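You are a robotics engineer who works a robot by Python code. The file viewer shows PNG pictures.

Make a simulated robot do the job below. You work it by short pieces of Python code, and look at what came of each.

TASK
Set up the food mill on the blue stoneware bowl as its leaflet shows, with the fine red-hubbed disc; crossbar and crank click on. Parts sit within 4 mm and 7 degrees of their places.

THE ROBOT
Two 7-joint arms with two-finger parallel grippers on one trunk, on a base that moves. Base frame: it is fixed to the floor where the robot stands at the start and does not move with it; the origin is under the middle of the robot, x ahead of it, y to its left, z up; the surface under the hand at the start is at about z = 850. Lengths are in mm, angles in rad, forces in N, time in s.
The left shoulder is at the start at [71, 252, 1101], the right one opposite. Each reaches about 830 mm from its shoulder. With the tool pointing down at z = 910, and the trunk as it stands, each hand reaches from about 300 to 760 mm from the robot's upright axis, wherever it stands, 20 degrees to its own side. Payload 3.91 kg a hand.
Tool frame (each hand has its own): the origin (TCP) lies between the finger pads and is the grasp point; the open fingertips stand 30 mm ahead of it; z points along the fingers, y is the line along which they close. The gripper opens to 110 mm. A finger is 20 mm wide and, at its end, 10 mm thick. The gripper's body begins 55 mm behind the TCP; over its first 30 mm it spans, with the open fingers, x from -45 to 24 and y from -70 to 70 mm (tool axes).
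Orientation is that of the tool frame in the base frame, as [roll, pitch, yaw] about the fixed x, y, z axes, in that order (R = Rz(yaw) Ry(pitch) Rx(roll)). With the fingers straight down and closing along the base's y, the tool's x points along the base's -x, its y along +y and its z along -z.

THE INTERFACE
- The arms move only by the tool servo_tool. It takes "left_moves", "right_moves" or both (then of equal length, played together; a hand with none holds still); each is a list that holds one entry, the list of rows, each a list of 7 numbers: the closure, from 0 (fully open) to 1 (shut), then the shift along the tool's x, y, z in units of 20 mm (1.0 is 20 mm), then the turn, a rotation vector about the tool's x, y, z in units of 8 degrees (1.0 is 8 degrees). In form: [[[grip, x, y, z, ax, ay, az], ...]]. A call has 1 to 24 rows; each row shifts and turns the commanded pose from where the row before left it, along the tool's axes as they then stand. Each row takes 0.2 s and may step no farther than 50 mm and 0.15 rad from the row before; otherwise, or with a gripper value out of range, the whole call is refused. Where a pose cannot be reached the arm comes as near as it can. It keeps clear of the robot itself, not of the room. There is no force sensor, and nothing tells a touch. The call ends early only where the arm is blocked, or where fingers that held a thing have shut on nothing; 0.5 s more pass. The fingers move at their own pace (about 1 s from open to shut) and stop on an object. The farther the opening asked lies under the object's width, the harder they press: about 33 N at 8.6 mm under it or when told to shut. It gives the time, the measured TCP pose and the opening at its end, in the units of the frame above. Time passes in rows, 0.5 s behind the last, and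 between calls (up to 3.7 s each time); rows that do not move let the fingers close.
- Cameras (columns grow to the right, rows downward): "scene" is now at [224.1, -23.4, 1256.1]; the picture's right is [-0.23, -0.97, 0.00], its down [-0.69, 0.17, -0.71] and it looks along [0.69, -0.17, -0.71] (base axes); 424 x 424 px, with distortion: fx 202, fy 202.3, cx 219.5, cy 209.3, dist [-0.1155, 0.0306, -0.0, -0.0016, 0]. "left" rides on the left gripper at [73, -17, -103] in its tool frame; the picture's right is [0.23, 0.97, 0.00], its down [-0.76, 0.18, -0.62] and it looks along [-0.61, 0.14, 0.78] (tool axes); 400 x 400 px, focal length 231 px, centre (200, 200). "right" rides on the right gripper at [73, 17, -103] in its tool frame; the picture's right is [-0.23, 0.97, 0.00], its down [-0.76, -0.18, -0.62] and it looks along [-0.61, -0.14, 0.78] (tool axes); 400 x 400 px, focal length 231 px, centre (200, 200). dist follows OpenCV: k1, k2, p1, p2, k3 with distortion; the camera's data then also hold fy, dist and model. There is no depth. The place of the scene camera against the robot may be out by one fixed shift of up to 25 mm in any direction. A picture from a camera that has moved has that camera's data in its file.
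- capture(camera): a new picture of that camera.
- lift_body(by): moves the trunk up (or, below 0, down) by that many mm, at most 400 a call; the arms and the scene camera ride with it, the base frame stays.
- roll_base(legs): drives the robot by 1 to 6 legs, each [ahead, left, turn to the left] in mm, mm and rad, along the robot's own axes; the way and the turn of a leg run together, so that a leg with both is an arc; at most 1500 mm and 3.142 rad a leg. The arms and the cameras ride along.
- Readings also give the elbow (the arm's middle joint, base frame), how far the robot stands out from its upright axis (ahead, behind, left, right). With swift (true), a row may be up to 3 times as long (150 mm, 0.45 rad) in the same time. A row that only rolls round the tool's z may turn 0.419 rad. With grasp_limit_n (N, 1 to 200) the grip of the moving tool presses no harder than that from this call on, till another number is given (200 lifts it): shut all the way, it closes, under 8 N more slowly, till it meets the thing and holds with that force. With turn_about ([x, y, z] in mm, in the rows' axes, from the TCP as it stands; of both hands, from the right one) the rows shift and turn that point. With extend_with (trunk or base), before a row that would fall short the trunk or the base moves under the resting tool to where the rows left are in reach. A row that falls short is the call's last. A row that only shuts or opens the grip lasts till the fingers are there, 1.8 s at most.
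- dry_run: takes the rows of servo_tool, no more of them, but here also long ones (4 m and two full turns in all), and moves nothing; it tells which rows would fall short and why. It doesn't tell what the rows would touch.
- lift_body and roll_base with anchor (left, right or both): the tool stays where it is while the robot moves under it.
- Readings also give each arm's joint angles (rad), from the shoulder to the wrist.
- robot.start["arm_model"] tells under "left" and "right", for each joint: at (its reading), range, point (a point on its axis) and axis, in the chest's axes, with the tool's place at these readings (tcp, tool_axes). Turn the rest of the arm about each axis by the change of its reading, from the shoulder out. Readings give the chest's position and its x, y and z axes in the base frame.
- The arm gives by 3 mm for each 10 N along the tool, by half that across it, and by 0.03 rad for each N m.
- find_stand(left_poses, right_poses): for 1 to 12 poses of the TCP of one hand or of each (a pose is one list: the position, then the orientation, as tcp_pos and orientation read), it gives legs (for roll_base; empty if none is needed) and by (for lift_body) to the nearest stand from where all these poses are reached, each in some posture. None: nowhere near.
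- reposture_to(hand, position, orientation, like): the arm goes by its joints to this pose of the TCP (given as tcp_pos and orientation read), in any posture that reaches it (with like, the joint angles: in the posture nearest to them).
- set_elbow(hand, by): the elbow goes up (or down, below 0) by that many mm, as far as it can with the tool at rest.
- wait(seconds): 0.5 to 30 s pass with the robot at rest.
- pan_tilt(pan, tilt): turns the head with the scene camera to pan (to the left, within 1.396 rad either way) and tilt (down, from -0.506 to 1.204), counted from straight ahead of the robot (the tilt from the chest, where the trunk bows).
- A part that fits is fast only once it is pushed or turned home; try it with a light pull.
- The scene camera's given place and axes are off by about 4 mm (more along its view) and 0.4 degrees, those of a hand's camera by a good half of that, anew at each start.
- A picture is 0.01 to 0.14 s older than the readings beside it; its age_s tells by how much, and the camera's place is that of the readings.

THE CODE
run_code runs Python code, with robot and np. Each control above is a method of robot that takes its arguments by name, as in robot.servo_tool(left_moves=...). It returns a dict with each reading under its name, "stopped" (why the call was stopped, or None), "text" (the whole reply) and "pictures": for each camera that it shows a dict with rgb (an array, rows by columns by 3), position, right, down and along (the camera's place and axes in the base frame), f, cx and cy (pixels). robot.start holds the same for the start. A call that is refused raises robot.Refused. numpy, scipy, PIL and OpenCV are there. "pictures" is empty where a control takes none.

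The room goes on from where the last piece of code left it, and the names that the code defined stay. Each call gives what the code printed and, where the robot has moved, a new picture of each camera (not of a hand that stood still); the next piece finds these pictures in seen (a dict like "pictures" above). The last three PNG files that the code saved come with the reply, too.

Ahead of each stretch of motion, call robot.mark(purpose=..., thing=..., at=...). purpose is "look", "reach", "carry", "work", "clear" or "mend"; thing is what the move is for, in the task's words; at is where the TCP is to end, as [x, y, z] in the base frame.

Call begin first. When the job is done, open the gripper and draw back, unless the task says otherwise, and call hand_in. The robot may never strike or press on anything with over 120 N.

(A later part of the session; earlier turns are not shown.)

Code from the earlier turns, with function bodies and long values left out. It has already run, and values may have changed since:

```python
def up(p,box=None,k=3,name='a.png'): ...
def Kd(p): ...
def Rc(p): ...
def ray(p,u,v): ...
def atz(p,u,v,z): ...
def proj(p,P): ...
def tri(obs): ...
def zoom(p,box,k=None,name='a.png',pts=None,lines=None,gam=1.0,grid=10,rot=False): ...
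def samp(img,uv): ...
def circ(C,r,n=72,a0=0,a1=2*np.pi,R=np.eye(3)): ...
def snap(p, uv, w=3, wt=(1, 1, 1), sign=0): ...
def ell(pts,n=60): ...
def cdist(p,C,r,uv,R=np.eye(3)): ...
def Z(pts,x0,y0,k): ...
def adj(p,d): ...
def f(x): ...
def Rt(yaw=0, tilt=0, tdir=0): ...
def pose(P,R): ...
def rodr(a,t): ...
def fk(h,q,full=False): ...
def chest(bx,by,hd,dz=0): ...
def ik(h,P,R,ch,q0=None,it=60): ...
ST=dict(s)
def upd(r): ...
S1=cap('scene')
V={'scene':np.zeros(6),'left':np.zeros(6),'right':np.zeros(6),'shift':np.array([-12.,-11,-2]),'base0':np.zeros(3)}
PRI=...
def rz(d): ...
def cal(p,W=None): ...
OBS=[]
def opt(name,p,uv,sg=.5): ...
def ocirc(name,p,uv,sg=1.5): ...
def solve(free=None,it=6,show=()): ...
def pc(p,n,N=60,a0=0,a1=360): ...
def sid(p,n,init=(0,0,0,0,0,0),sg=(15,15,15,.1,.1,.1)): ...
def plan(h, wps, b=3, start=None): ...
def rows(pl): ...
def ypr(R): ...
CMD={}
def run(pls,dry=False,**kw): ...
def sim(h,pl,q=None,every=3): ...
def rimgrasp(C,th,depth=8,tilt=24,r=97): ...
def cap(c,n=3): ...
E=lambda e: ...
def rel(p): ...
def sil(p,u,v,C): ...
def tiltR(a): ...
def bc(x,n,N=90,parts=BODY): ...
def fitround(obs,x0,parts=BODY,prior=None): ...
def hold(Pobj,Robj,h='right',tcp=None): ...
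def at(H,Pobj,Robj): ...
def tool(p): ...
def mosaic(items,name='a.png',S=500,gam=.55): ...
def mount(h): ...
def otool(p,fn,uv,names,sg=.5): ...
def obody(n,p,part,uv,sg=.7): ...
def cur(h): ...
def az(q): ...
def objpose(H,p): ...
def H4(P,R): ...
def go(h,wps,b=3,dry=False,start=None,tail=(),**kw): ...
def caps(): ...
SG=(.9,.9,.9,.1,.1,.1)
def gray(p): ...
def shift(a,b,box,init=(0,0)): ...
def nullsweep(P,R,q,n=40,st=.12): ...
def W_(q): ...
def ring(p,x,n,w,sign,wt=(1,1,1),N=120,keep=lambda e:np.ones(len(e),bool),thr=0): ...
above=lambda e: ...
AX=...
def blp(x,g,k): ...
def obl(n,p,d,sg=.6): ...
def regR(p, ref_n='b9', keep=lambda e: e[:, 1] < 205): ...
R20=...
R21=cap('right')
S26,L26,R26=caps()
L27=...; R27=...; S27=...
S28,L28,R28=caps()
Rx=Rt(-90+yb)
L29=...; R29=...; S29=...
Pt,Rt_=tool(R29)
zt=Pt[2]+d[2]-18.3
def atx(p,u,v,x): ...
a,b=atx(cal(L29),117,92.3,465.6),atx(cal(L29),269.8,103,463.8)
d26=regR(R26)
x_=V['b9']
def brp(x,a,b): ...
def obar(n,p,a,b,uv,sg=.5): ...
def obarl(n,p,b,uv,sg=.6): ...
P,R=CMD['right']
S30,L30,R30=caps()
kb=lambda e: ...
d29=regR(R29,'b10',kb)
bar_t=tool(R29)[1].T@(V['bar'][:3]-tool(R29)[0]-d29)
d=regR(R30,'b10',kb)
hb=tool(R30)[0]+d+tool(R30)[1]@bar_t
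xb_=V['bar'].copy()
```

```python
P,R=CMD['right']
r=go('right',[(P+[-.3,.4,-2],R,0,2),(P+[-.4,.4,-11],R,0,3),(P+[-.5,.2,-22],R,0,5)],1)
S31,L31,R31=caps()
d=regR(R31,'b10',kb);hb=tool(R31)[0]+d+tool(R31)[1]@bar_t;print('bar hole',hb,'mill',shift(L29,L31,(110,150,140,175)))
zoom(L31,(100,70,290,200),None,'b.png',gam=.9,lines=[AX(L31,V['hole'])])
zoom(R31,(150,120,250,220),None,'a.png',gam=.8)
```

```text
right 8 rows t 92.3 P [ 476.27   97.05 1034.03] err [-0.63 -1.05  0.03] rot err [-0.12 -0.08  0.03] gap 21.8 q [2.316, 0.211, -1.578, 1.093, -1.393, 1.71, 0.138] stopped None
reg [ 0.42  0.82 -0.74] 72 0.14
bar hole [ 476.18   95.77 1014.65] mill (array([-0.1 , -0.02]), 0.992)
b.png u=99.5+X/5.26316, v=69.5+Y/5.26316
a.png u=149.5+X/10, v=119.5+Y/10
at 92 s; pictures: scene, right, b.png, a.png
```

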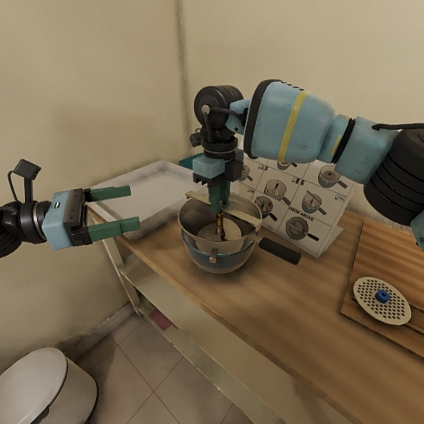

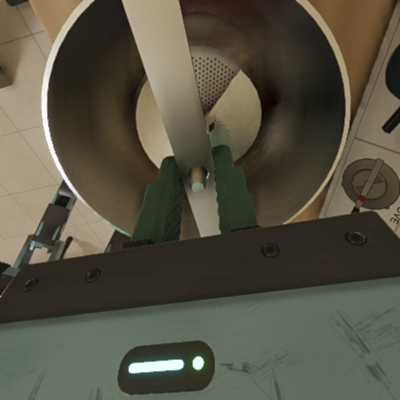

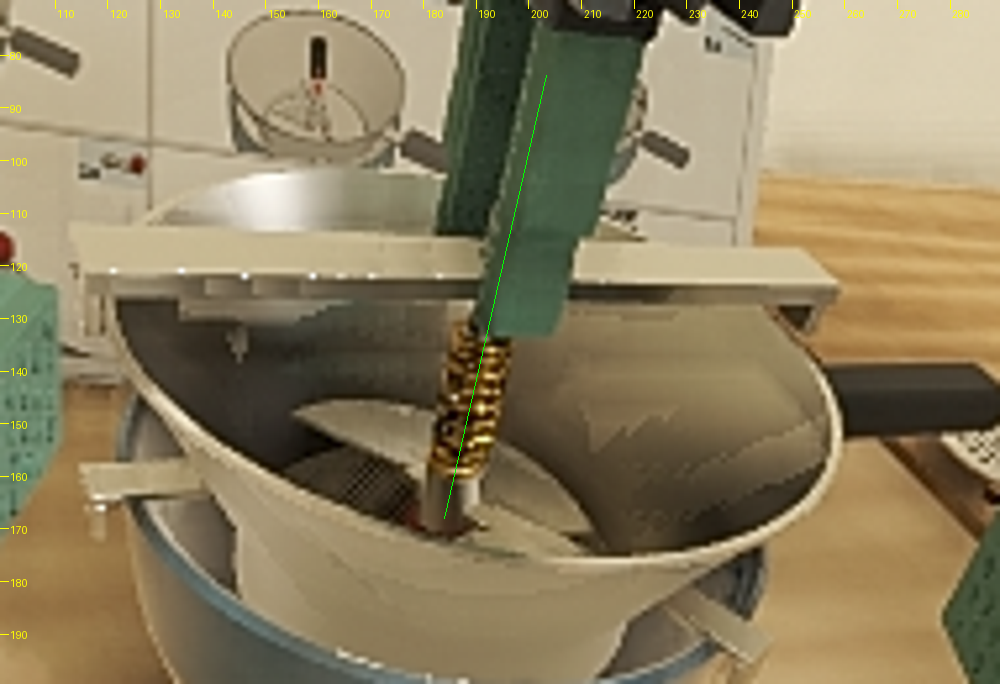

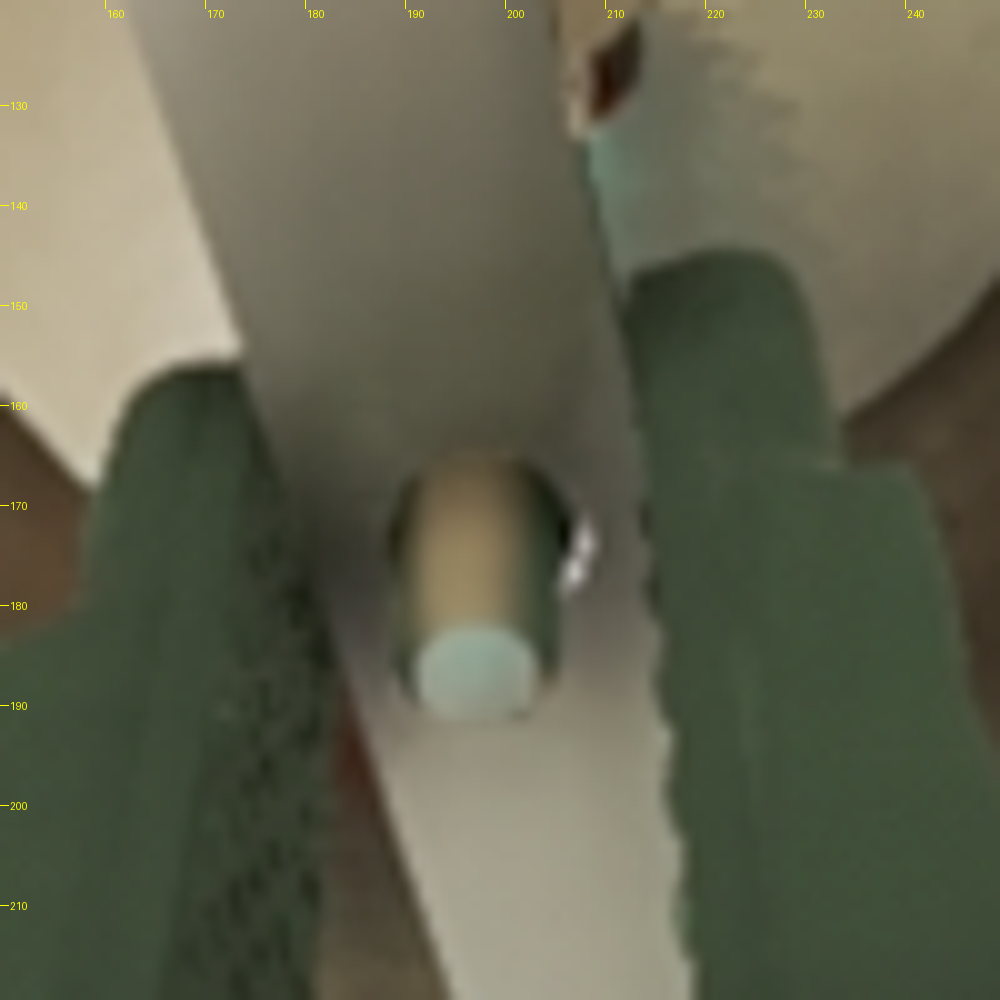

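```python
robot.mark(purpose='work',thing='crossbar',at=[476,96.5,1019])
P,R=CMD['right'];Pb0=P.copy()
r=go('right',[(P+[-.5,0,-19.6],R,0,2.5)],1,tail=(0,))
def rep():
    S,L,R_=caps();d=regR(R_,'b10',kb);hb=tool(R_)[0]+d+tool(R_)[1]@bar_t
    print('bar hole',hb,'mill',shift(L29,L,(110,155,140,175)),shift(L29,L,(225,180,250,203)),'bar in hand',shift(R31,R_,(182,160,212,172)));return S,L,R_
S32,L32,R32=rep()
zoom(L32,(100,70,290,200),None,'b.png',gam=.9,lines=[AX(L32,V['hole'])])
zoom(R32,(150,120,250,220),None,'a.png',gam=.8)
```

```text
right 10 rows t 94.4 P [ 475.96   97.69 1019.92] err [-0.44 -0.41  5.52] rot err [ 0.12 -0.11 -0.01] gap 21.8 q [2.297, 0.222, -1.583, 1.115, -1.405, 1.688, 0.148] stopped None
reg [-0.53 -0.39  0.49] 65 0.15
bar hole [ 474.93   95.27 1001.75] mill (array([-0.39, -0.09]), 0.986) (array([-0.16, -0.12]), 0.985) bar in hand (array([ 1.54, -1.04]), 0.846)
b.png u=99.5+X/5.26316, v=69.5+Y/5.26316
a.png u=149.5+X/10, v=119.5+Y/10
at 94 s; pictures: scene, right, b.png, a.png
```

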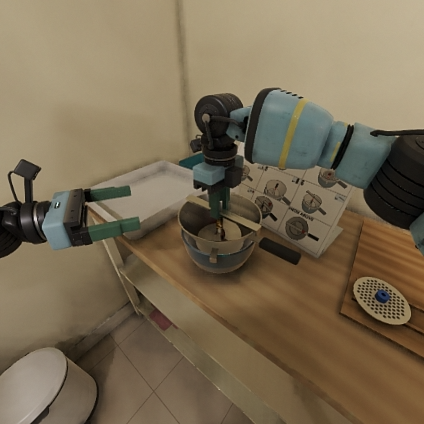

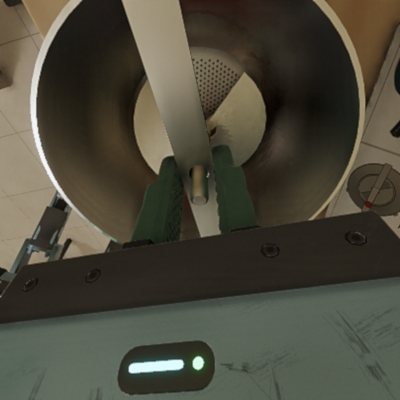

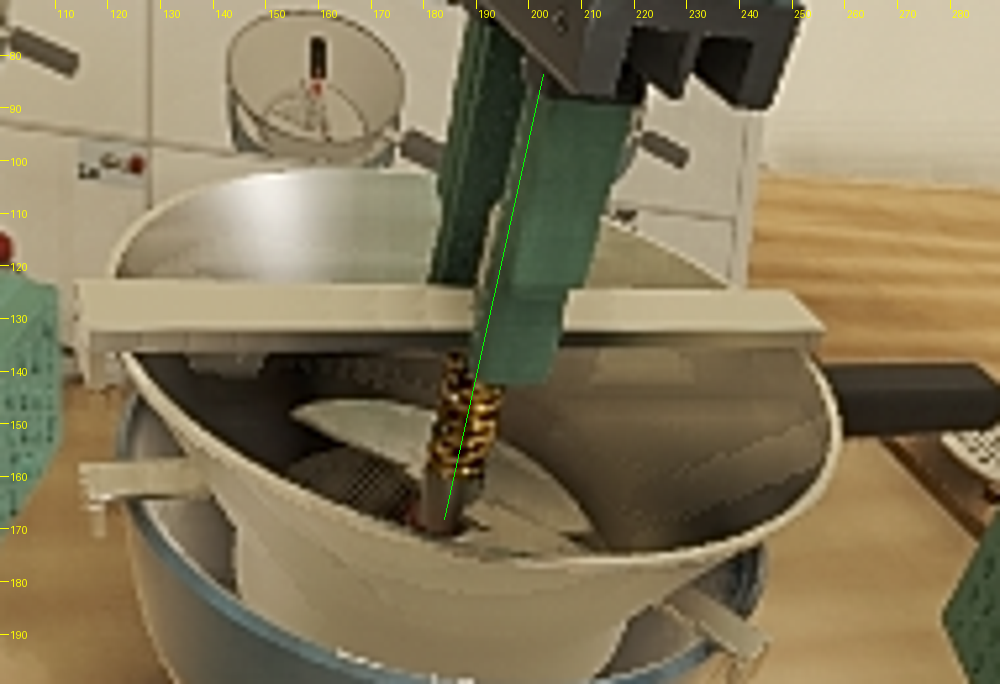

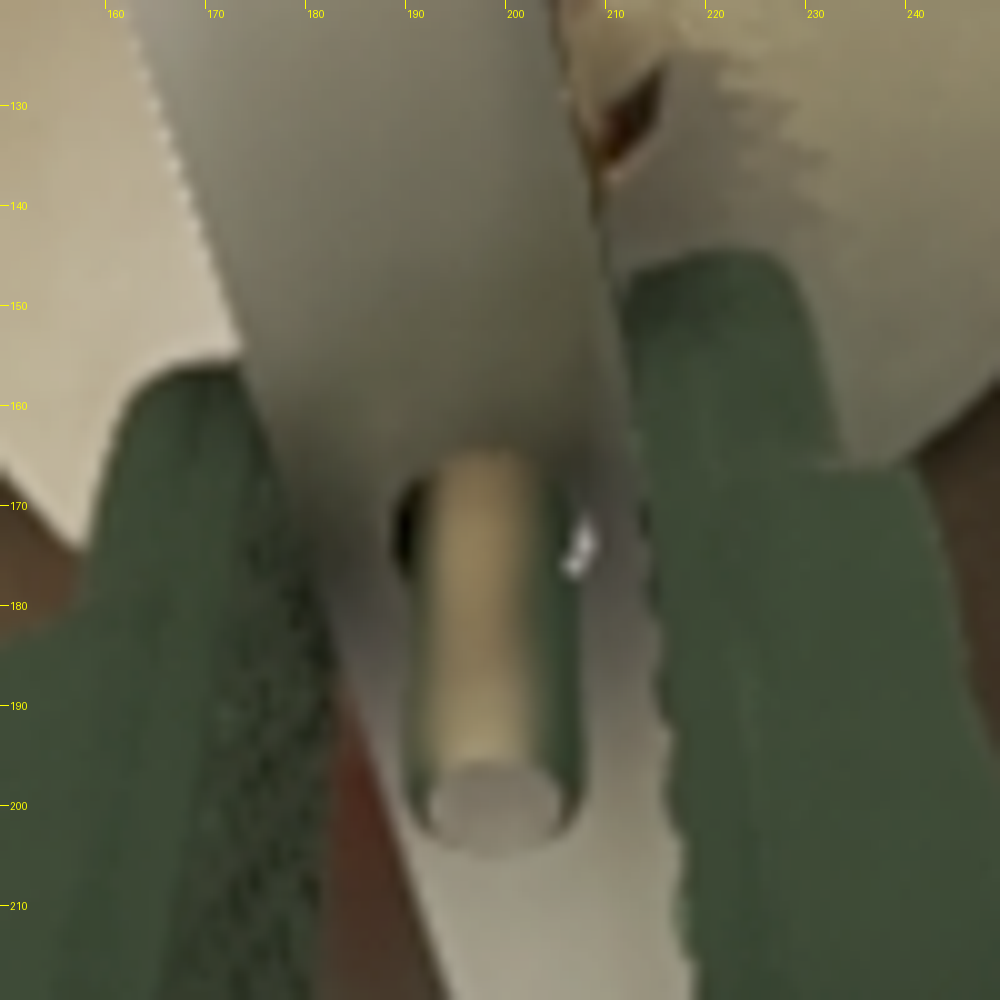

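```python
P,R=CMD['right']
r=go('right',[(P+[0,0,10.5],R,0,3.5)],1)
S33,L33,R33=rep()
mosaic([(L32,(105,115,165,180),dict(gam=1.1)),(L33,(105,115,165,180),dict(gam=1.1)),(L32,(210,115,270,180)),(L33,(210,115,270,180))],'a.png',gam=.9,S=450)
```

```text
right 4 rows t 95.3 P [ 476.08   97.83 1019.94] err [-0.32 -0.27 -4.96] rot err [ 0.03 -0.07 -0.02] gap 21.8 q [2.299, 0.222, -1.583, 1.119, -1.403, 1.691, 0.152] stopped None
reg [-0.61 -0.47  0.45] 65 0.15
bar hole [ 474.97   95.31 1001.74] mill (array([-0.1 , -0.07]), 0.987) (array([ 0.1 , -0.03]), 0.992) bar in hand (array([ 1.58, -0.92]), 0.851)
/tmp/t.bmp u=104.5+X/7.5, v=114.5+Y/7.5
/tmp/t.bmp u=104.5+X/7.5, v=114.5+Y/7.5
/tmp/t.bmp u=209.5+X/7.5, v=114.5+Y/7.5
/tmp/t.bmp u=209.5+X/7.5, v=114.5+Y/7.5
at 95 s; pictures: scene, a.png
```

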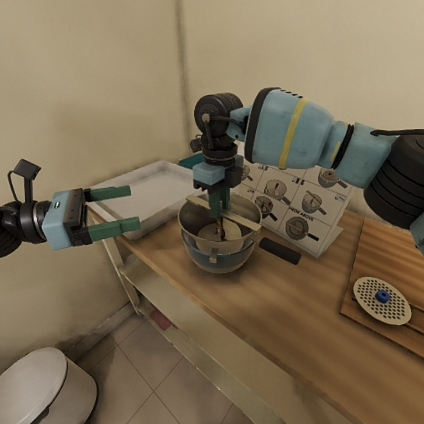

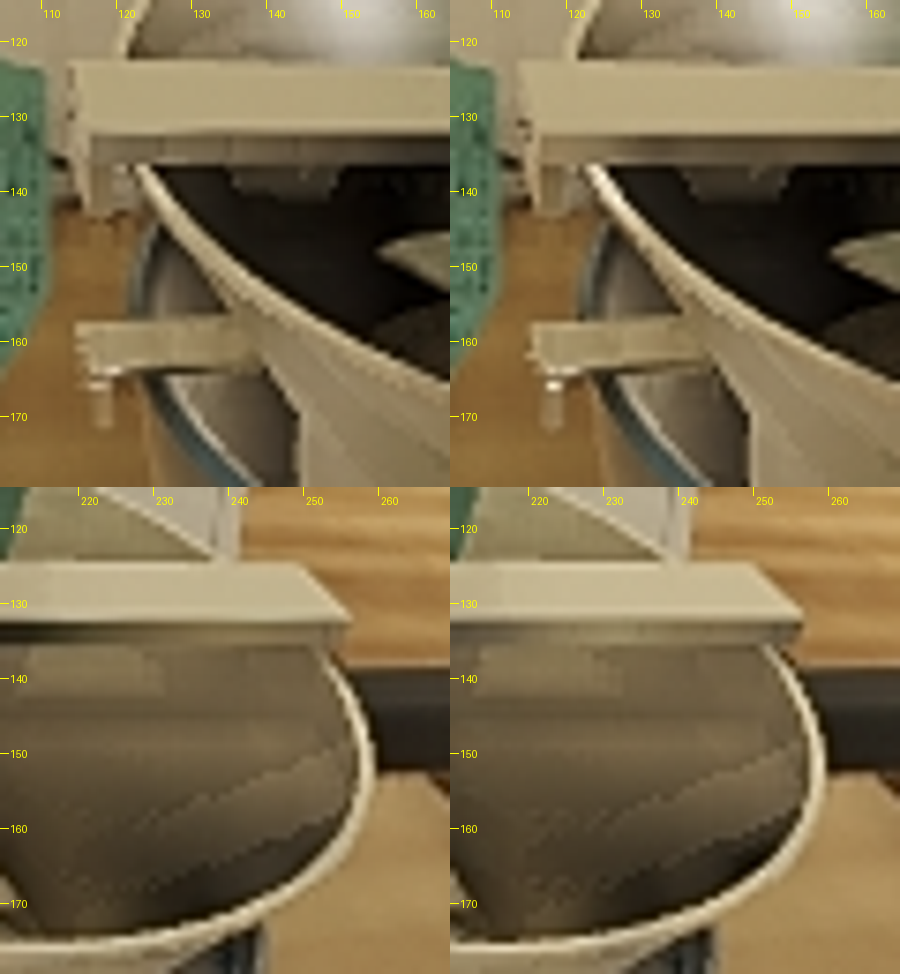

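```python
r=upd(robot.wait(seconds=1.0));print(r['right_tcp_pos'],cur('right')[0],CMD['right'][0],r['chest position'],r['right_joint angles'])
S34,L34,R34=rep()
print('bowl',shift(L29,L34,(135,205,225,228)))
ch=(np.array(ST['chest position']),np.array(ST['chest axes']).T)
for q in ([2.316, 0.211, -1.578, 1.093, -1.393, 1.71, 0.138],[2.297, 0.222, -1.583, 1.115, -1.405, 1.688, 0.148],[2.299, 0.222, -1.583, 1.119, -1.403, 1.691, 0.152],r['right_joint angles']): print(W_(q)[0])
```

```text
[475.6, 99.5, 1023.3] [ 475.7    97.7  1022.82] [ 476.4   98.1 1024.9] [40.4, -249.6, 1111.1] [2.3, 0.222, -1.581, 1.115, -1.403, 1.691, 0.15]
reg [-0.21 -0.44 -2.45] 66 0.26
bar hole [ 474.99   95.24 1001.72] mill (array([-0.58, -1.19]), 0.955) (array([ 0.39, -0.37]), 0.955) bar in hand (array([ 1.54, -0.92]), 0.85)
bowl (array([ 0.17, -0.02]), 0.994)
[ 476.4   100.14 1032.97]
[ 477.1    99.78 1020.71]
[ 475.81   99.13 1021.59]
[ 476.68   99.56 1022.89]
at 96 s; pictures: scene
```

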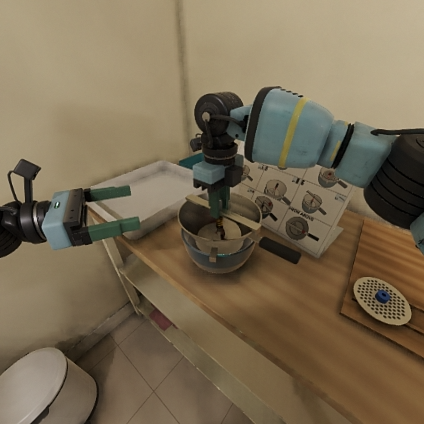

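```python
P,R=CMD['right']
r=go('right',[(P+[0,0,-5.8],R,0,2.5)],1,tail=(0,0,0))
S35,L35,R35=rep()
if cur('right')[0][2]<1021.3:
    robot.mark(purpose='clear',thing='crossbar',at=[476,98,1080])
    P,R=CMD['right'];r=run({'right':[(P,R,0),(P,R,42)]})
    S36,L36,R36=caps()
c27,c28=cal(R27),cal(R28)
print('knob top',tri([(c27,126,169),(c28,103,226.5),(cal(S1),280,177)]))
print('hub end',tri([(cal(R20),269,51),(cal(R21),294.5,50),(cal(S1),286.8,194.5),(cal(L27),328,124.3)]))
mosaic([(R27,(100,125,190,225)),(R28,(70,160,160,260)),(S1,(268,168,304,208)),(L27,(304,100,340,140))],'a.png',gam=.7,S=450)
```

```text
right 7 rows t 97.9 P [ 477.24   97.15 1020.96] err [ 0.84 -0.95  1.86] rot err [-0.01 -0.2   0.  ] gap 21.8 q [2.297, 0.223, -1.581, 1.115, -1.405, 1.689, 0.147] stopped None
reg [-1.91  0.27 -0.57] 65 0.21
bar hole [ 474.86   95.35 1001.74] mill (array([-0.31, -0.6 ]), 0.975) (array([-0.08, -0.4 ]), 0.979) bar in hand (array([ 1.56, -0.95]), 0.848)
right 1 rows t 98.5 P [ 476.28   96.24 1017.44] err [-0.12 -1.86 -1.66] rot err [ 0.01 -0.14 -0.13] gap 41.5 q [2.293, 0.225, -1.585, 1.119, -1.408, 1.686, 0.15] stopped None
knob top (array([ 798.85, -580.69,  908.29]), [array([1.76, 0.24]), array([-1.71,  0.01]), array([-0.11, -0.02])])
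hub end (array([ 724.62, -582.7 ,  879.7 ]), [array([-2.31,  2.95]), array([-0.03, -0.74]), array([ 0.93, -0.4 ]), array([-0.84,  0.18])])
/tmp/t.bmp u=99.5+X/5, v=124.5+Y/5
/tmp/t.bmp u=69.5+X/5, v=159.5+Y/5
/tmp/t.bmp u=267.5+X/12.5, v=167.5+Y/12.5
/tmp/t.bmp u=303.5+X/12.5, v=99.5+Y/12.5
at 99 s; pictures: scene, right, a.png
```

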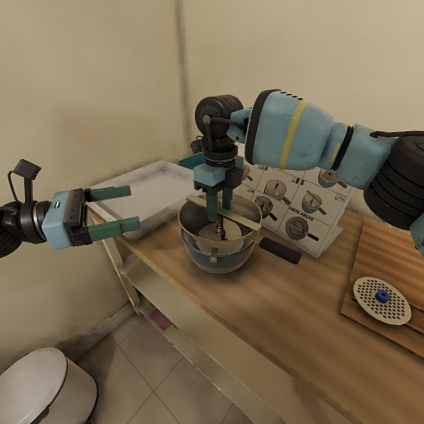

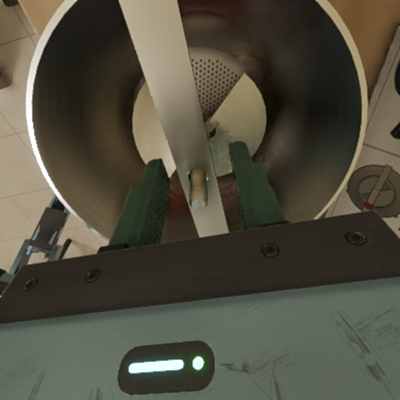

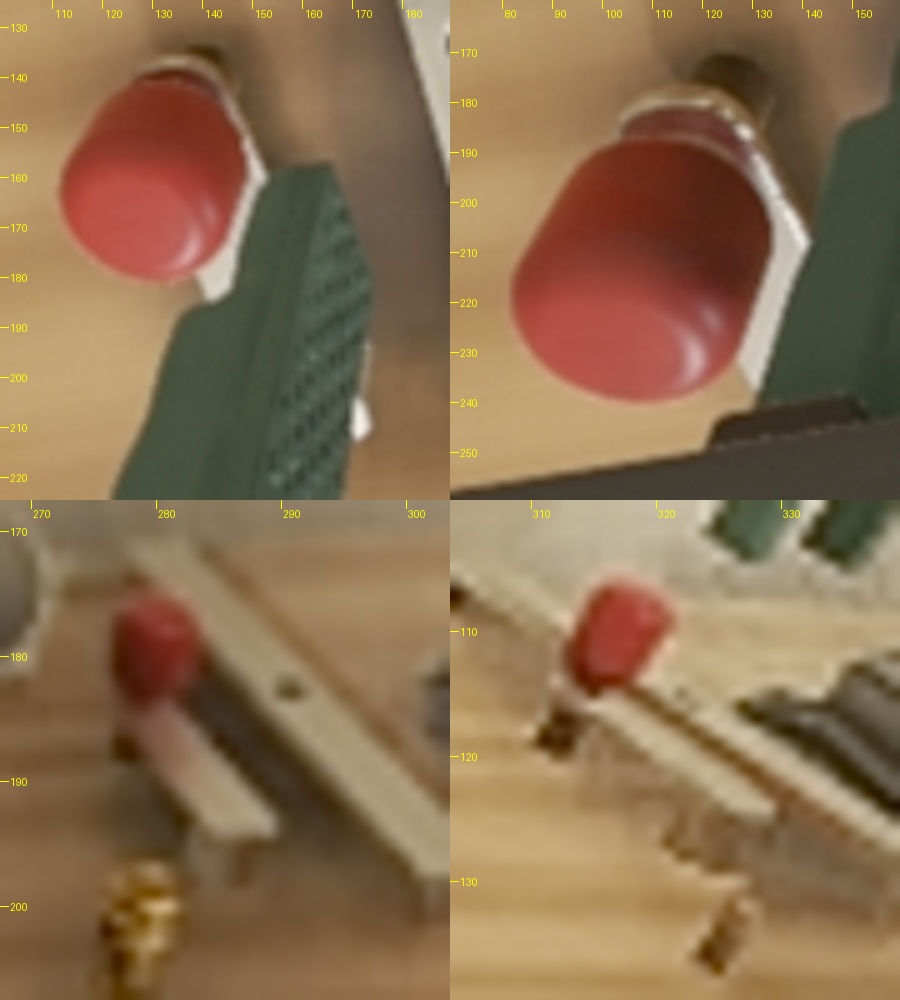

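```python
robot.mark(purpose='reach',thing='crank',at=[736,-582.5,897])
P,R=CMD['right'];Rk=Rt(0)
w=[(P+[0,0,60],R,42,28),((630,-350,1000),Rt(-32),42,49),((725,-560,980),Rk,42,49),((735.5,-581,948),Rk,42,22)]
pl=plan('right',w,2.5,CMD['right']);print(len(pl));sim('right',pl)
r=run({'right':pl+[(np.array([736,-582,897.]),Rk,30)]},dry=True)
if 'every row' in r['text']:
    r=go('right',w,2.5)
    S37,L37,R37=caps()
    zoom(R37,(140,100,270,240),None,'a.png',gam=.8,lines=[pc(R37,[736,-582.5,z,11]) for z in(860,881)])
    zoom(L37,(100,80,280,240),6,'b.png',gam=.9,lines=[AX(L37,V['hole']),proj(cal(L37),bc(V['b10'],'rimi')),pc(L37,'bowl')])
    zoom(S37,(165,175,305,285),7,'c.png',gam=.6,lines=[proj(cal(S37),bc(V['b10'],'rimi'))])
```

```text
22
0 [ 476.   98. 1019.] [ 2.29  0.23 -1.58  1.12 -1.4   1.69  0.15] 0.0 elbow [ 491. -208. 1169.]
3 [ 479.   91. 1062.] [ 2.36  0.23 -1.56  1.09 -1.37  1.76  0.12] 0.0 elbow [ 487. -211. 1190.]
6 [ 517.  -21. 1058.] [ 2.36  0.6  -1.52  1.53 -1.36  1.77 -0.07] 0.0 elbow [ 546. -320. 1180.]
9 [ 564. -158. 1034.] [ 2.33  1.03 -1.5   1.85 -1.37  1.79 -0.48] 0.0 elbow [ 562. -457. 1150.]
12 [ 611. -295. 1010.] [ 2.3   1.42 -1.5   1.96 -1.43  1.82 -1.09] 0.0 elbow [ 522. -579. 1120.]
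15 [ 666. -429.  992.] [ 2.29  1.7  -1.5   1.83 -1.53  1.84 -1.85] 0.0 elbow [ 467. -651. 1101.]
18 [ 721. -551.  975.] [ 2.28  1.79 -1.51  1.5  -1.63  1.81 -2.6 ] 0.0 elbow [ 445. -670. 1095.]
21 [ 736. -581.  948.] [ 2.25  1.8  -1.57  1.39 -1.64  1.72 -2.74] 0.0 elbow [ 444. -672. 1094.]
22 rows: every row is in reach
right 21 rows t 103.1 P [ 735.03 -581.59  945.85] err [-0.47 -0.59 -2.15] rot err [ 0.01 -0.04 -0.42] gap 41.5 q [2.251, 1.798, -1.573, 1.398, -1.635, 1.719, -2.733] stopped None
a.png u=139.5+X/7.14286, v=99.5+Y/7.14286
b.png u=99.5+X/6, v=79.5+Y/6
c.png u=164.5+X/7, v=174.5+Y/7
at 103 s; pictures: scene, right, a.png, b.png, c.png
```

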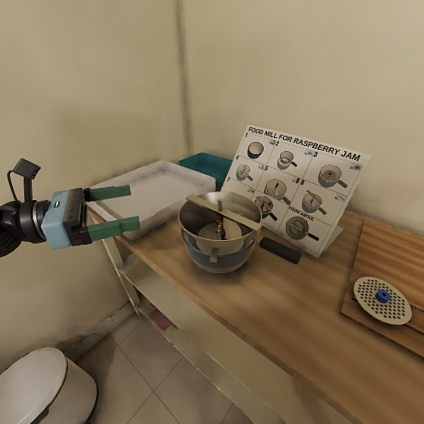

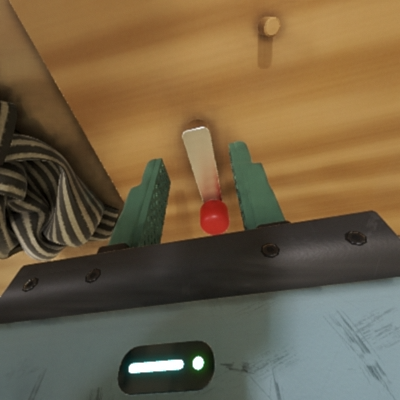

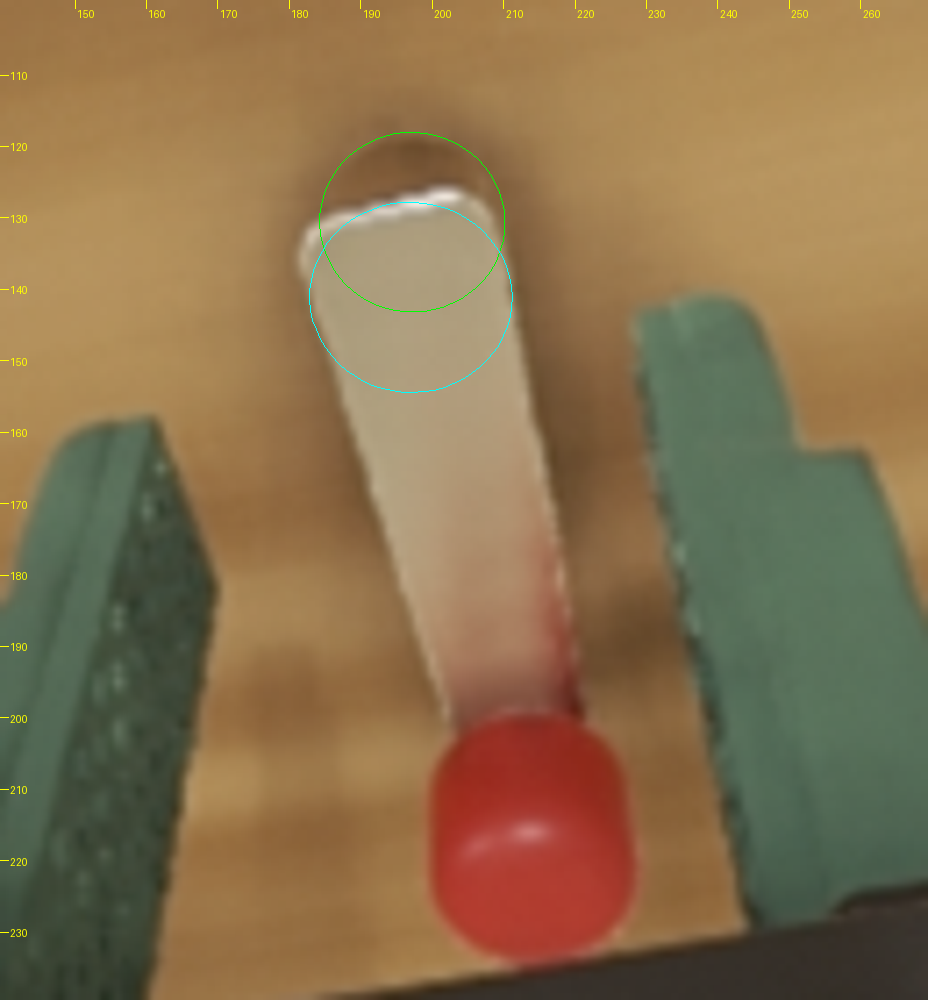

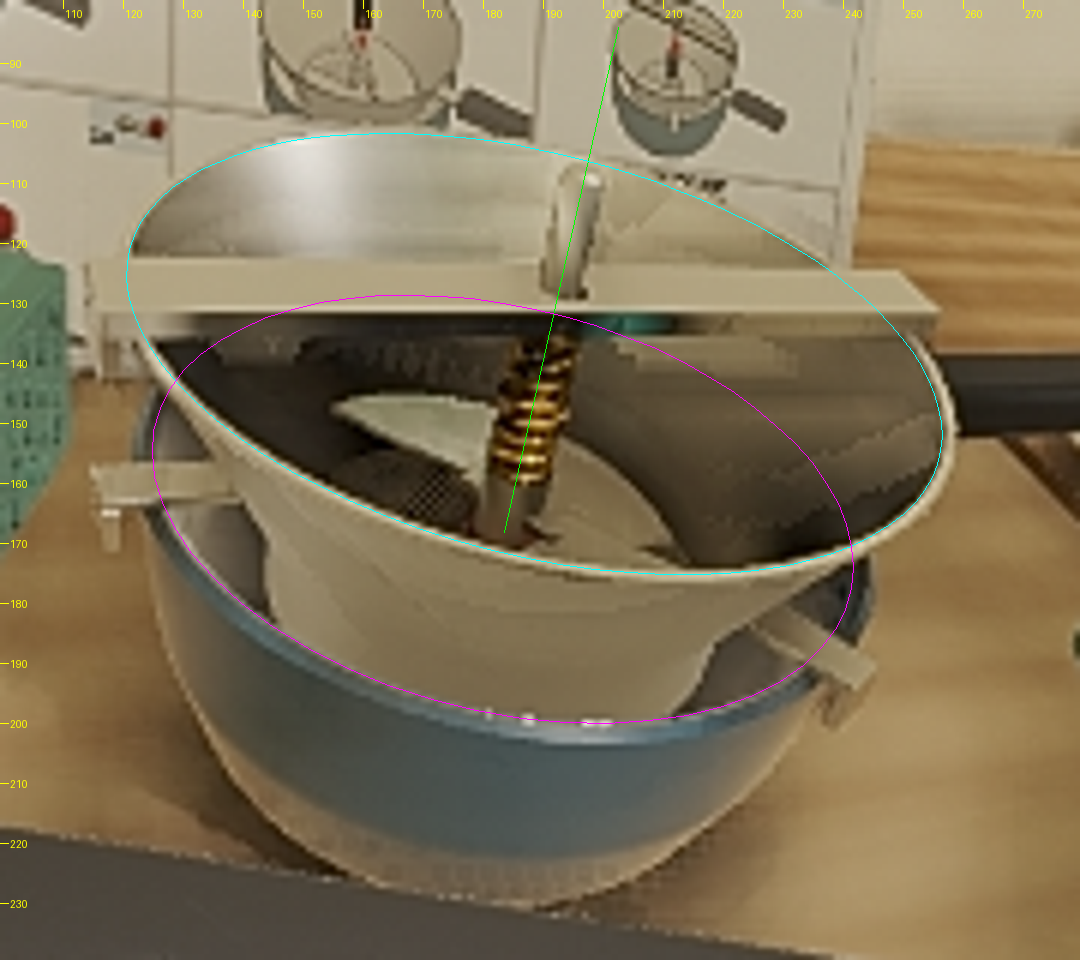

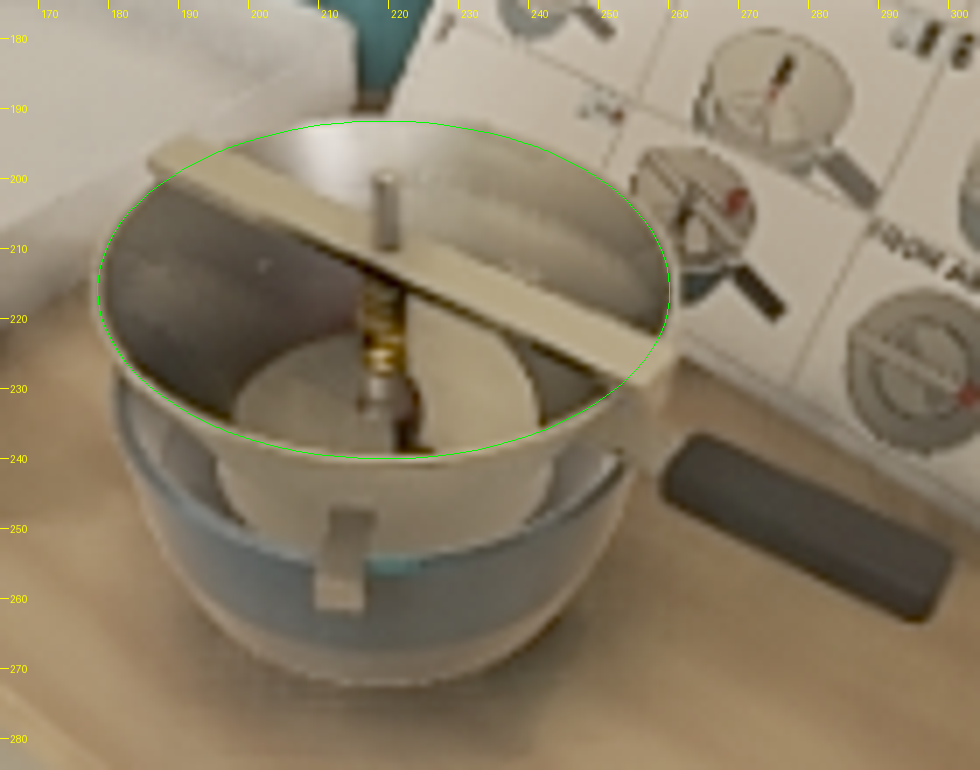

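```python
c=cal(R37);a,b,a2,b2=[atz(c,u,v,881) for u,v in[(182.5,141),(209.7,136),(202,200),(221,197)]];print(a,b,az(a2-a),az(b2-b),atz(c,195,127.7,881))
tg=np.array([737,-581.3,898.])
r=go('right',[(tg+[0,0,18],Rk,38,14),(tg,Rk,36,10)],1.5,tail=(0,))
S38,L38,R38=caps()
zoom(R38,(140,110,270,250),None,'a.png',gam=.7,lines=[pc(R38,[736,-582.5,z,11]) for z in(860,881)])
```

```text
[ 732.89 -593.34  881.  ] [ 733.78 -571.98  881.  ] 1.4607275695210888 -1.8186663711329205 [ 724.88 -581.34  881.  ]
right 7 rows t 105.0 P [ 737.36 -583.6   897.17] err [ 0.36 -2.3  -0.83] rot err [-0.27  0.09  0.12] gap 20.5 q [2.183, 1.799, -1.674, 1.386, -1.592, 1.557, -2.747] stopped None
a.png u=139.5+X/7.14286, v=109.5+Y/7.14286
at 105 s; pictures: scene, right, a.png
```

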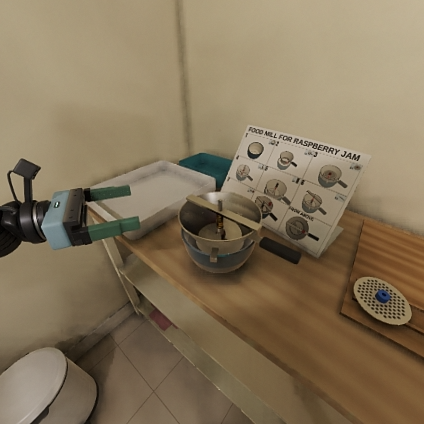

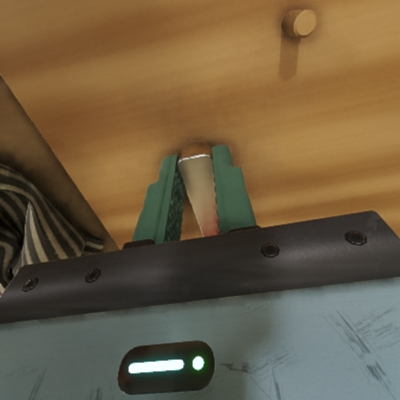

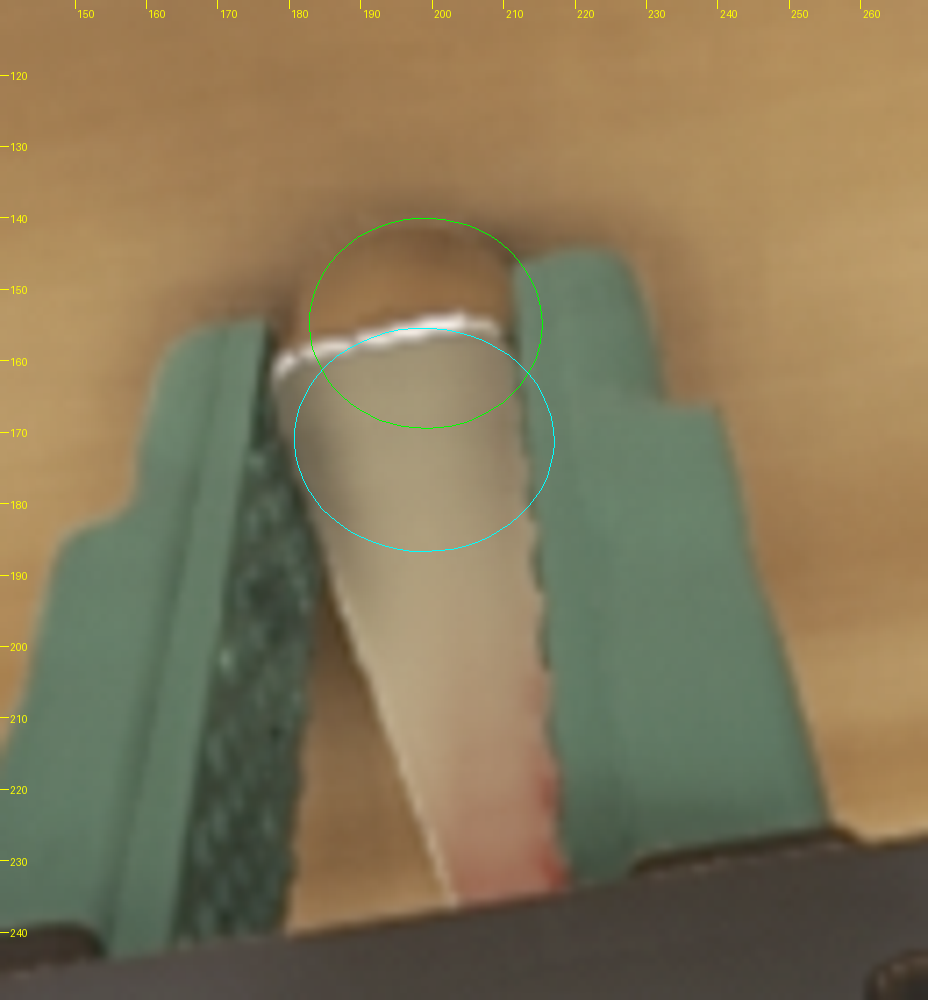

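```python
robot.mark(purpose='carry',thing='crank',at=[476.5,95,1050])
P,R=CMD['right']
w=[(P+[0,0,45],R,0,24),((620,-330,1002),Rt(-33),0,48),((500,10,1094),Rt(-82),0,48),((477,96,1094),Rx,0,36),((477,96,1077),Rx,0,11)]
pl=plan('right',w,2.5,CMD['right']);print(len(pl))
r=go('right',w,2.5,dry=True)
if 'every row' in r['text']:
    r=go('right',w,2.5)
    S39,L39,R39=caps()
    zoom(R39,(150,100,250,200),None,'a.png',gam=.8,lines=[AX(R39,V['top'])])
    zoom(L39,(170,55,265,140),None,'b.png',gam=1,lines=[AX(L39,V['top'])])
    zoom(S39,(195,165,260,225),None,'c.png',gam=.7,lines=[AX(S39,V['top'])])
```

```text
24
23 rows: every row is in reach
right 23 rows t 110.0 P [ 475.79   95.12 1075.54] err [-1.21 -0.88 -1.46] rot err [-0.09  0.1  -0.33] gap 20.5 q [2.384, 0.192, -1.559, 1.03, -1.354, 1.777, 0.113] stopped None
a.png u=149.5+X/10, v=99.5+Y/10
b.png u=169.5+X/10.5263, v=54.5+Y/10.5263
c.png u=194.5+X/15.3846, v=164.5+Y/15.3846
at 110 s; pictures: scene, right, a.png, b.png, c.png
```

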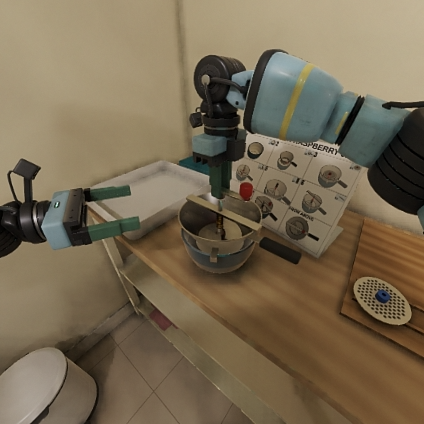

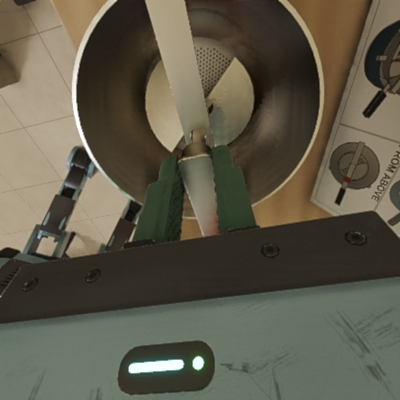

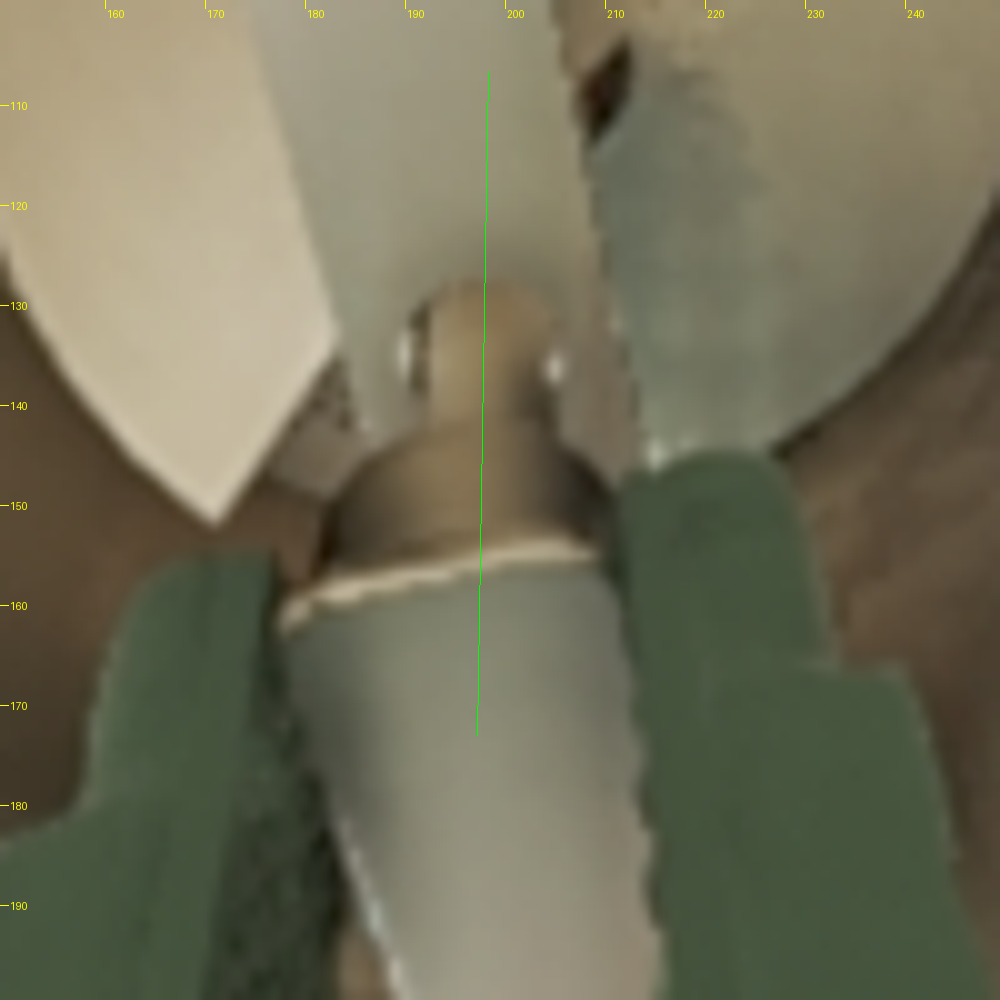

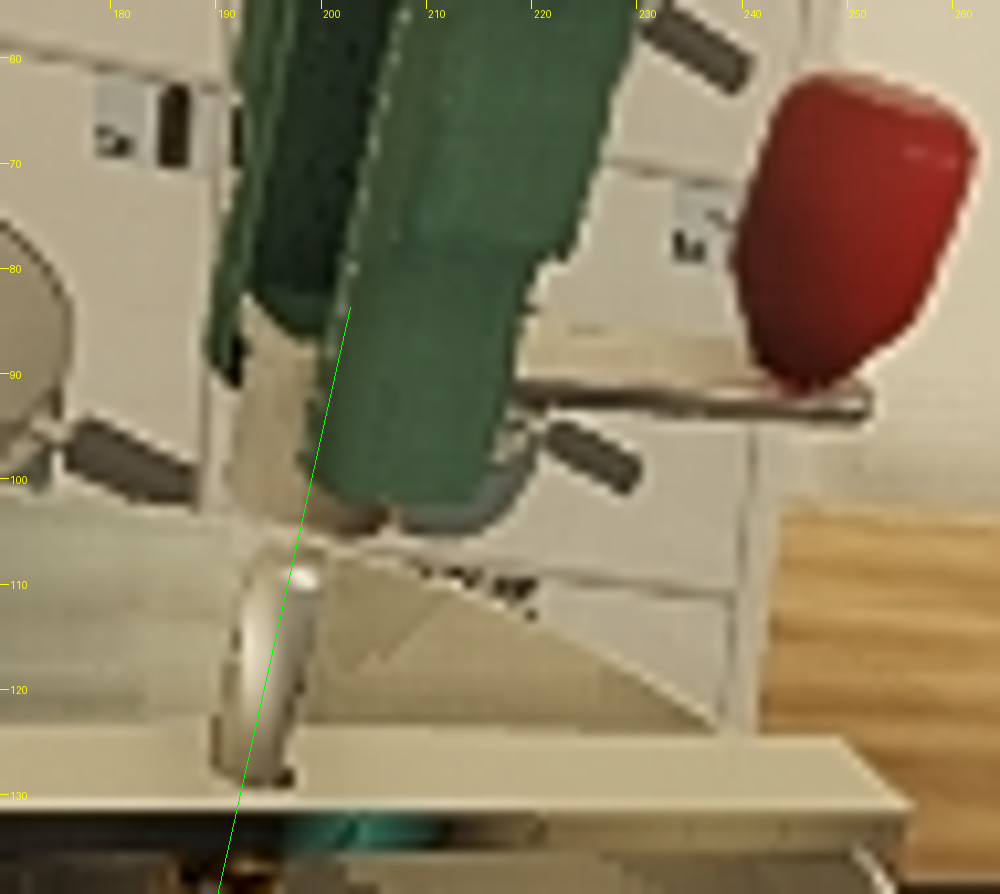

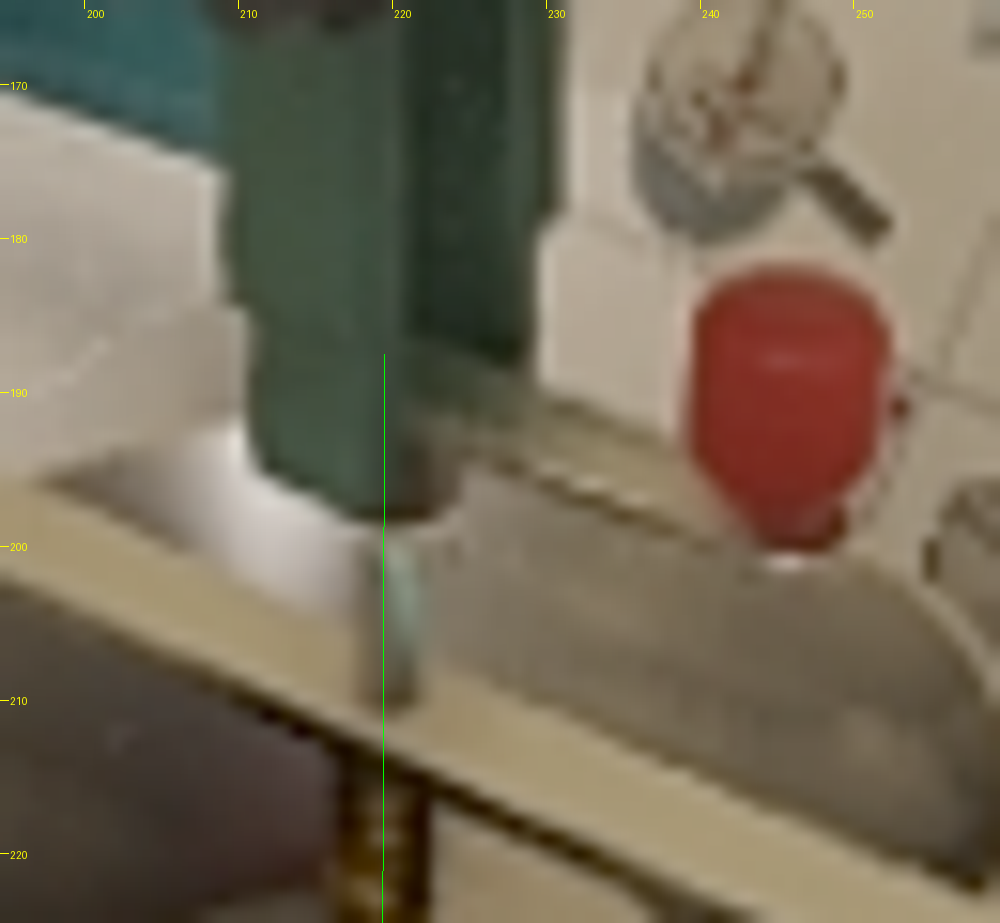

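```python
sid(R39,'R39',sg=SG);sid(R36,'R36',sg=SG)
V['b11']=V['b10'].copy();PRI['b11']=(V['b10'].copy(),np.array([9,9,9,.5,.5]));x_=V['b10']
for p in(R36,R39): obody('b11',p,'rimi',ring(p,x_,'rimi',5,1,N=110,keep=kb,thr=4),1)
obody('b11',L39,'rimi',ring(L39,x_,'rimi',2.5,1,N=70,keep=lambda e:e[:,1]>139,thr=3),1)
obody('b11',S39,'rimi',ring(S39,x_,'rimi',1.5,1,N=50,keep=lambda e:(e[:,1]>208)&(e[:,0]<248),thr=2),1)
V['top2']=V['top'].copy();opt('top2',L39,(196.2,108.6));opt('top2',S39,(219.8,200.5),.7)
def oline(n,p,uv,sg=.5):
    def f(c,W):
        q=proj(c,[W[n][:3],W[n][:3]-[0,0,25]]);t=q[1]-q[0];t/=np.linalg.norm(t);return (np.array(uv)-q[0])@[t[1],-t[0]]/sg
    OBS.append((p,f,{n}))
oline('top2',R39,[(198.8,138)])
V['ck']=np.array([475.5,96,1038.5,10.5])
ocirc('ck',L39,[(191,101),(193,103.3),(197,105),(201,105.7),(204.5,105),(206.3,103.5)],.7);ocirc('ck',R39,[(181.5,152),(184.5,146.5),(190,142.5),(205,143.8),(210,148.5)],.7)
solve(it=4,show=['R39','b11','top2','ck','bowl'])
off=V['top2'][:3]-V['ck'][:3];print(off)
if np.linalg.norm(off[:2])<3:
    P,R=CMD['right']
    r=go('right',[(P+[off[0],off[1]-.3,-8],R,0,3.5)],1)
    S40,L40,R40=caps()
    d39=regR(R39,'b11',kb);ck_t=tool(R39)[1].T@(V['ck'][:3]-tool(R39)[0]-d39)
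    d=regR(R40,'b11',kb);hb=tool(R40)[0]+d+tool(R40)[1]@ck_t;print('socket',hb,'tip',V['top2'])
    mosaic([(R40,(172,120,222,170),dict(lines=[pc(R40,[*(hb-d),V['ck'][3]])])),(L40,(178,90,218,130),dict(lines=[pc(L40,[*hb,V['ck'][3]]),AX(L40,hb)],gam=1.2)),(S40,(204,185,234,215),dict(lines=[AX(S40,hb)])),(R36,(178,170,218,210),dict(pts=proj(cal(R36),V['top2'])))],gam=.8,S=450)
```

```text
cost 203.6 step 0.01
R39 [ 0.17 -0.1   0.08 -0.02 -0.01  0.  ] +- [0.54 0.53 0.51 0.09 0.09 0.1 ]
b11 [476.    95.43 995.06  -0.11   0.1 ] +- [0.49 0.48 0.56 0.24 0.21]
top2 [ 477.12   96.81 1027.74] +- [0.63 0.72 0.78]
ck [ 475.41   96.33 1037.36   10.18] +- [0.59 0.67 0.64 0.38]
bowl [474.82  96.07 949.76  89.94] +- [0.34 0.33 0.45 0.22]
[ 1.7   0.48 -9.62]
right 4 rows t 111.1 P [ 478.42   94.28 1067.94] err [-0.28 -1.9  -1.06] rot err [-0.1   0.07 -0.27] gap 20.5 q [2.372, 0.199, -1.562, 1.044, -1.36, 1.765, 0.117] stopped None
reg [ 0.06  0.03 -0.02] 92 0.11
reg [-1.04  0.31  0.3 ] 91 0.39
socket [ 476.96   95.76 1030.09] tip [ 477.12   96.81 1027.74]
/tmp/t.bmp u=171.5+X/9, v=119.5+Y/9
/tmp/t.bmp u=177.5+X/11.25, v=89.5+Y/11.25
/tmp/t.bmp u=203.5+X/15, v=184.5+Y/15
/tmp/t.bmp u=177.5+X/11.25, v=169.5+Y/11.25
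at 111 s; pictures: scene, right, a.png
```

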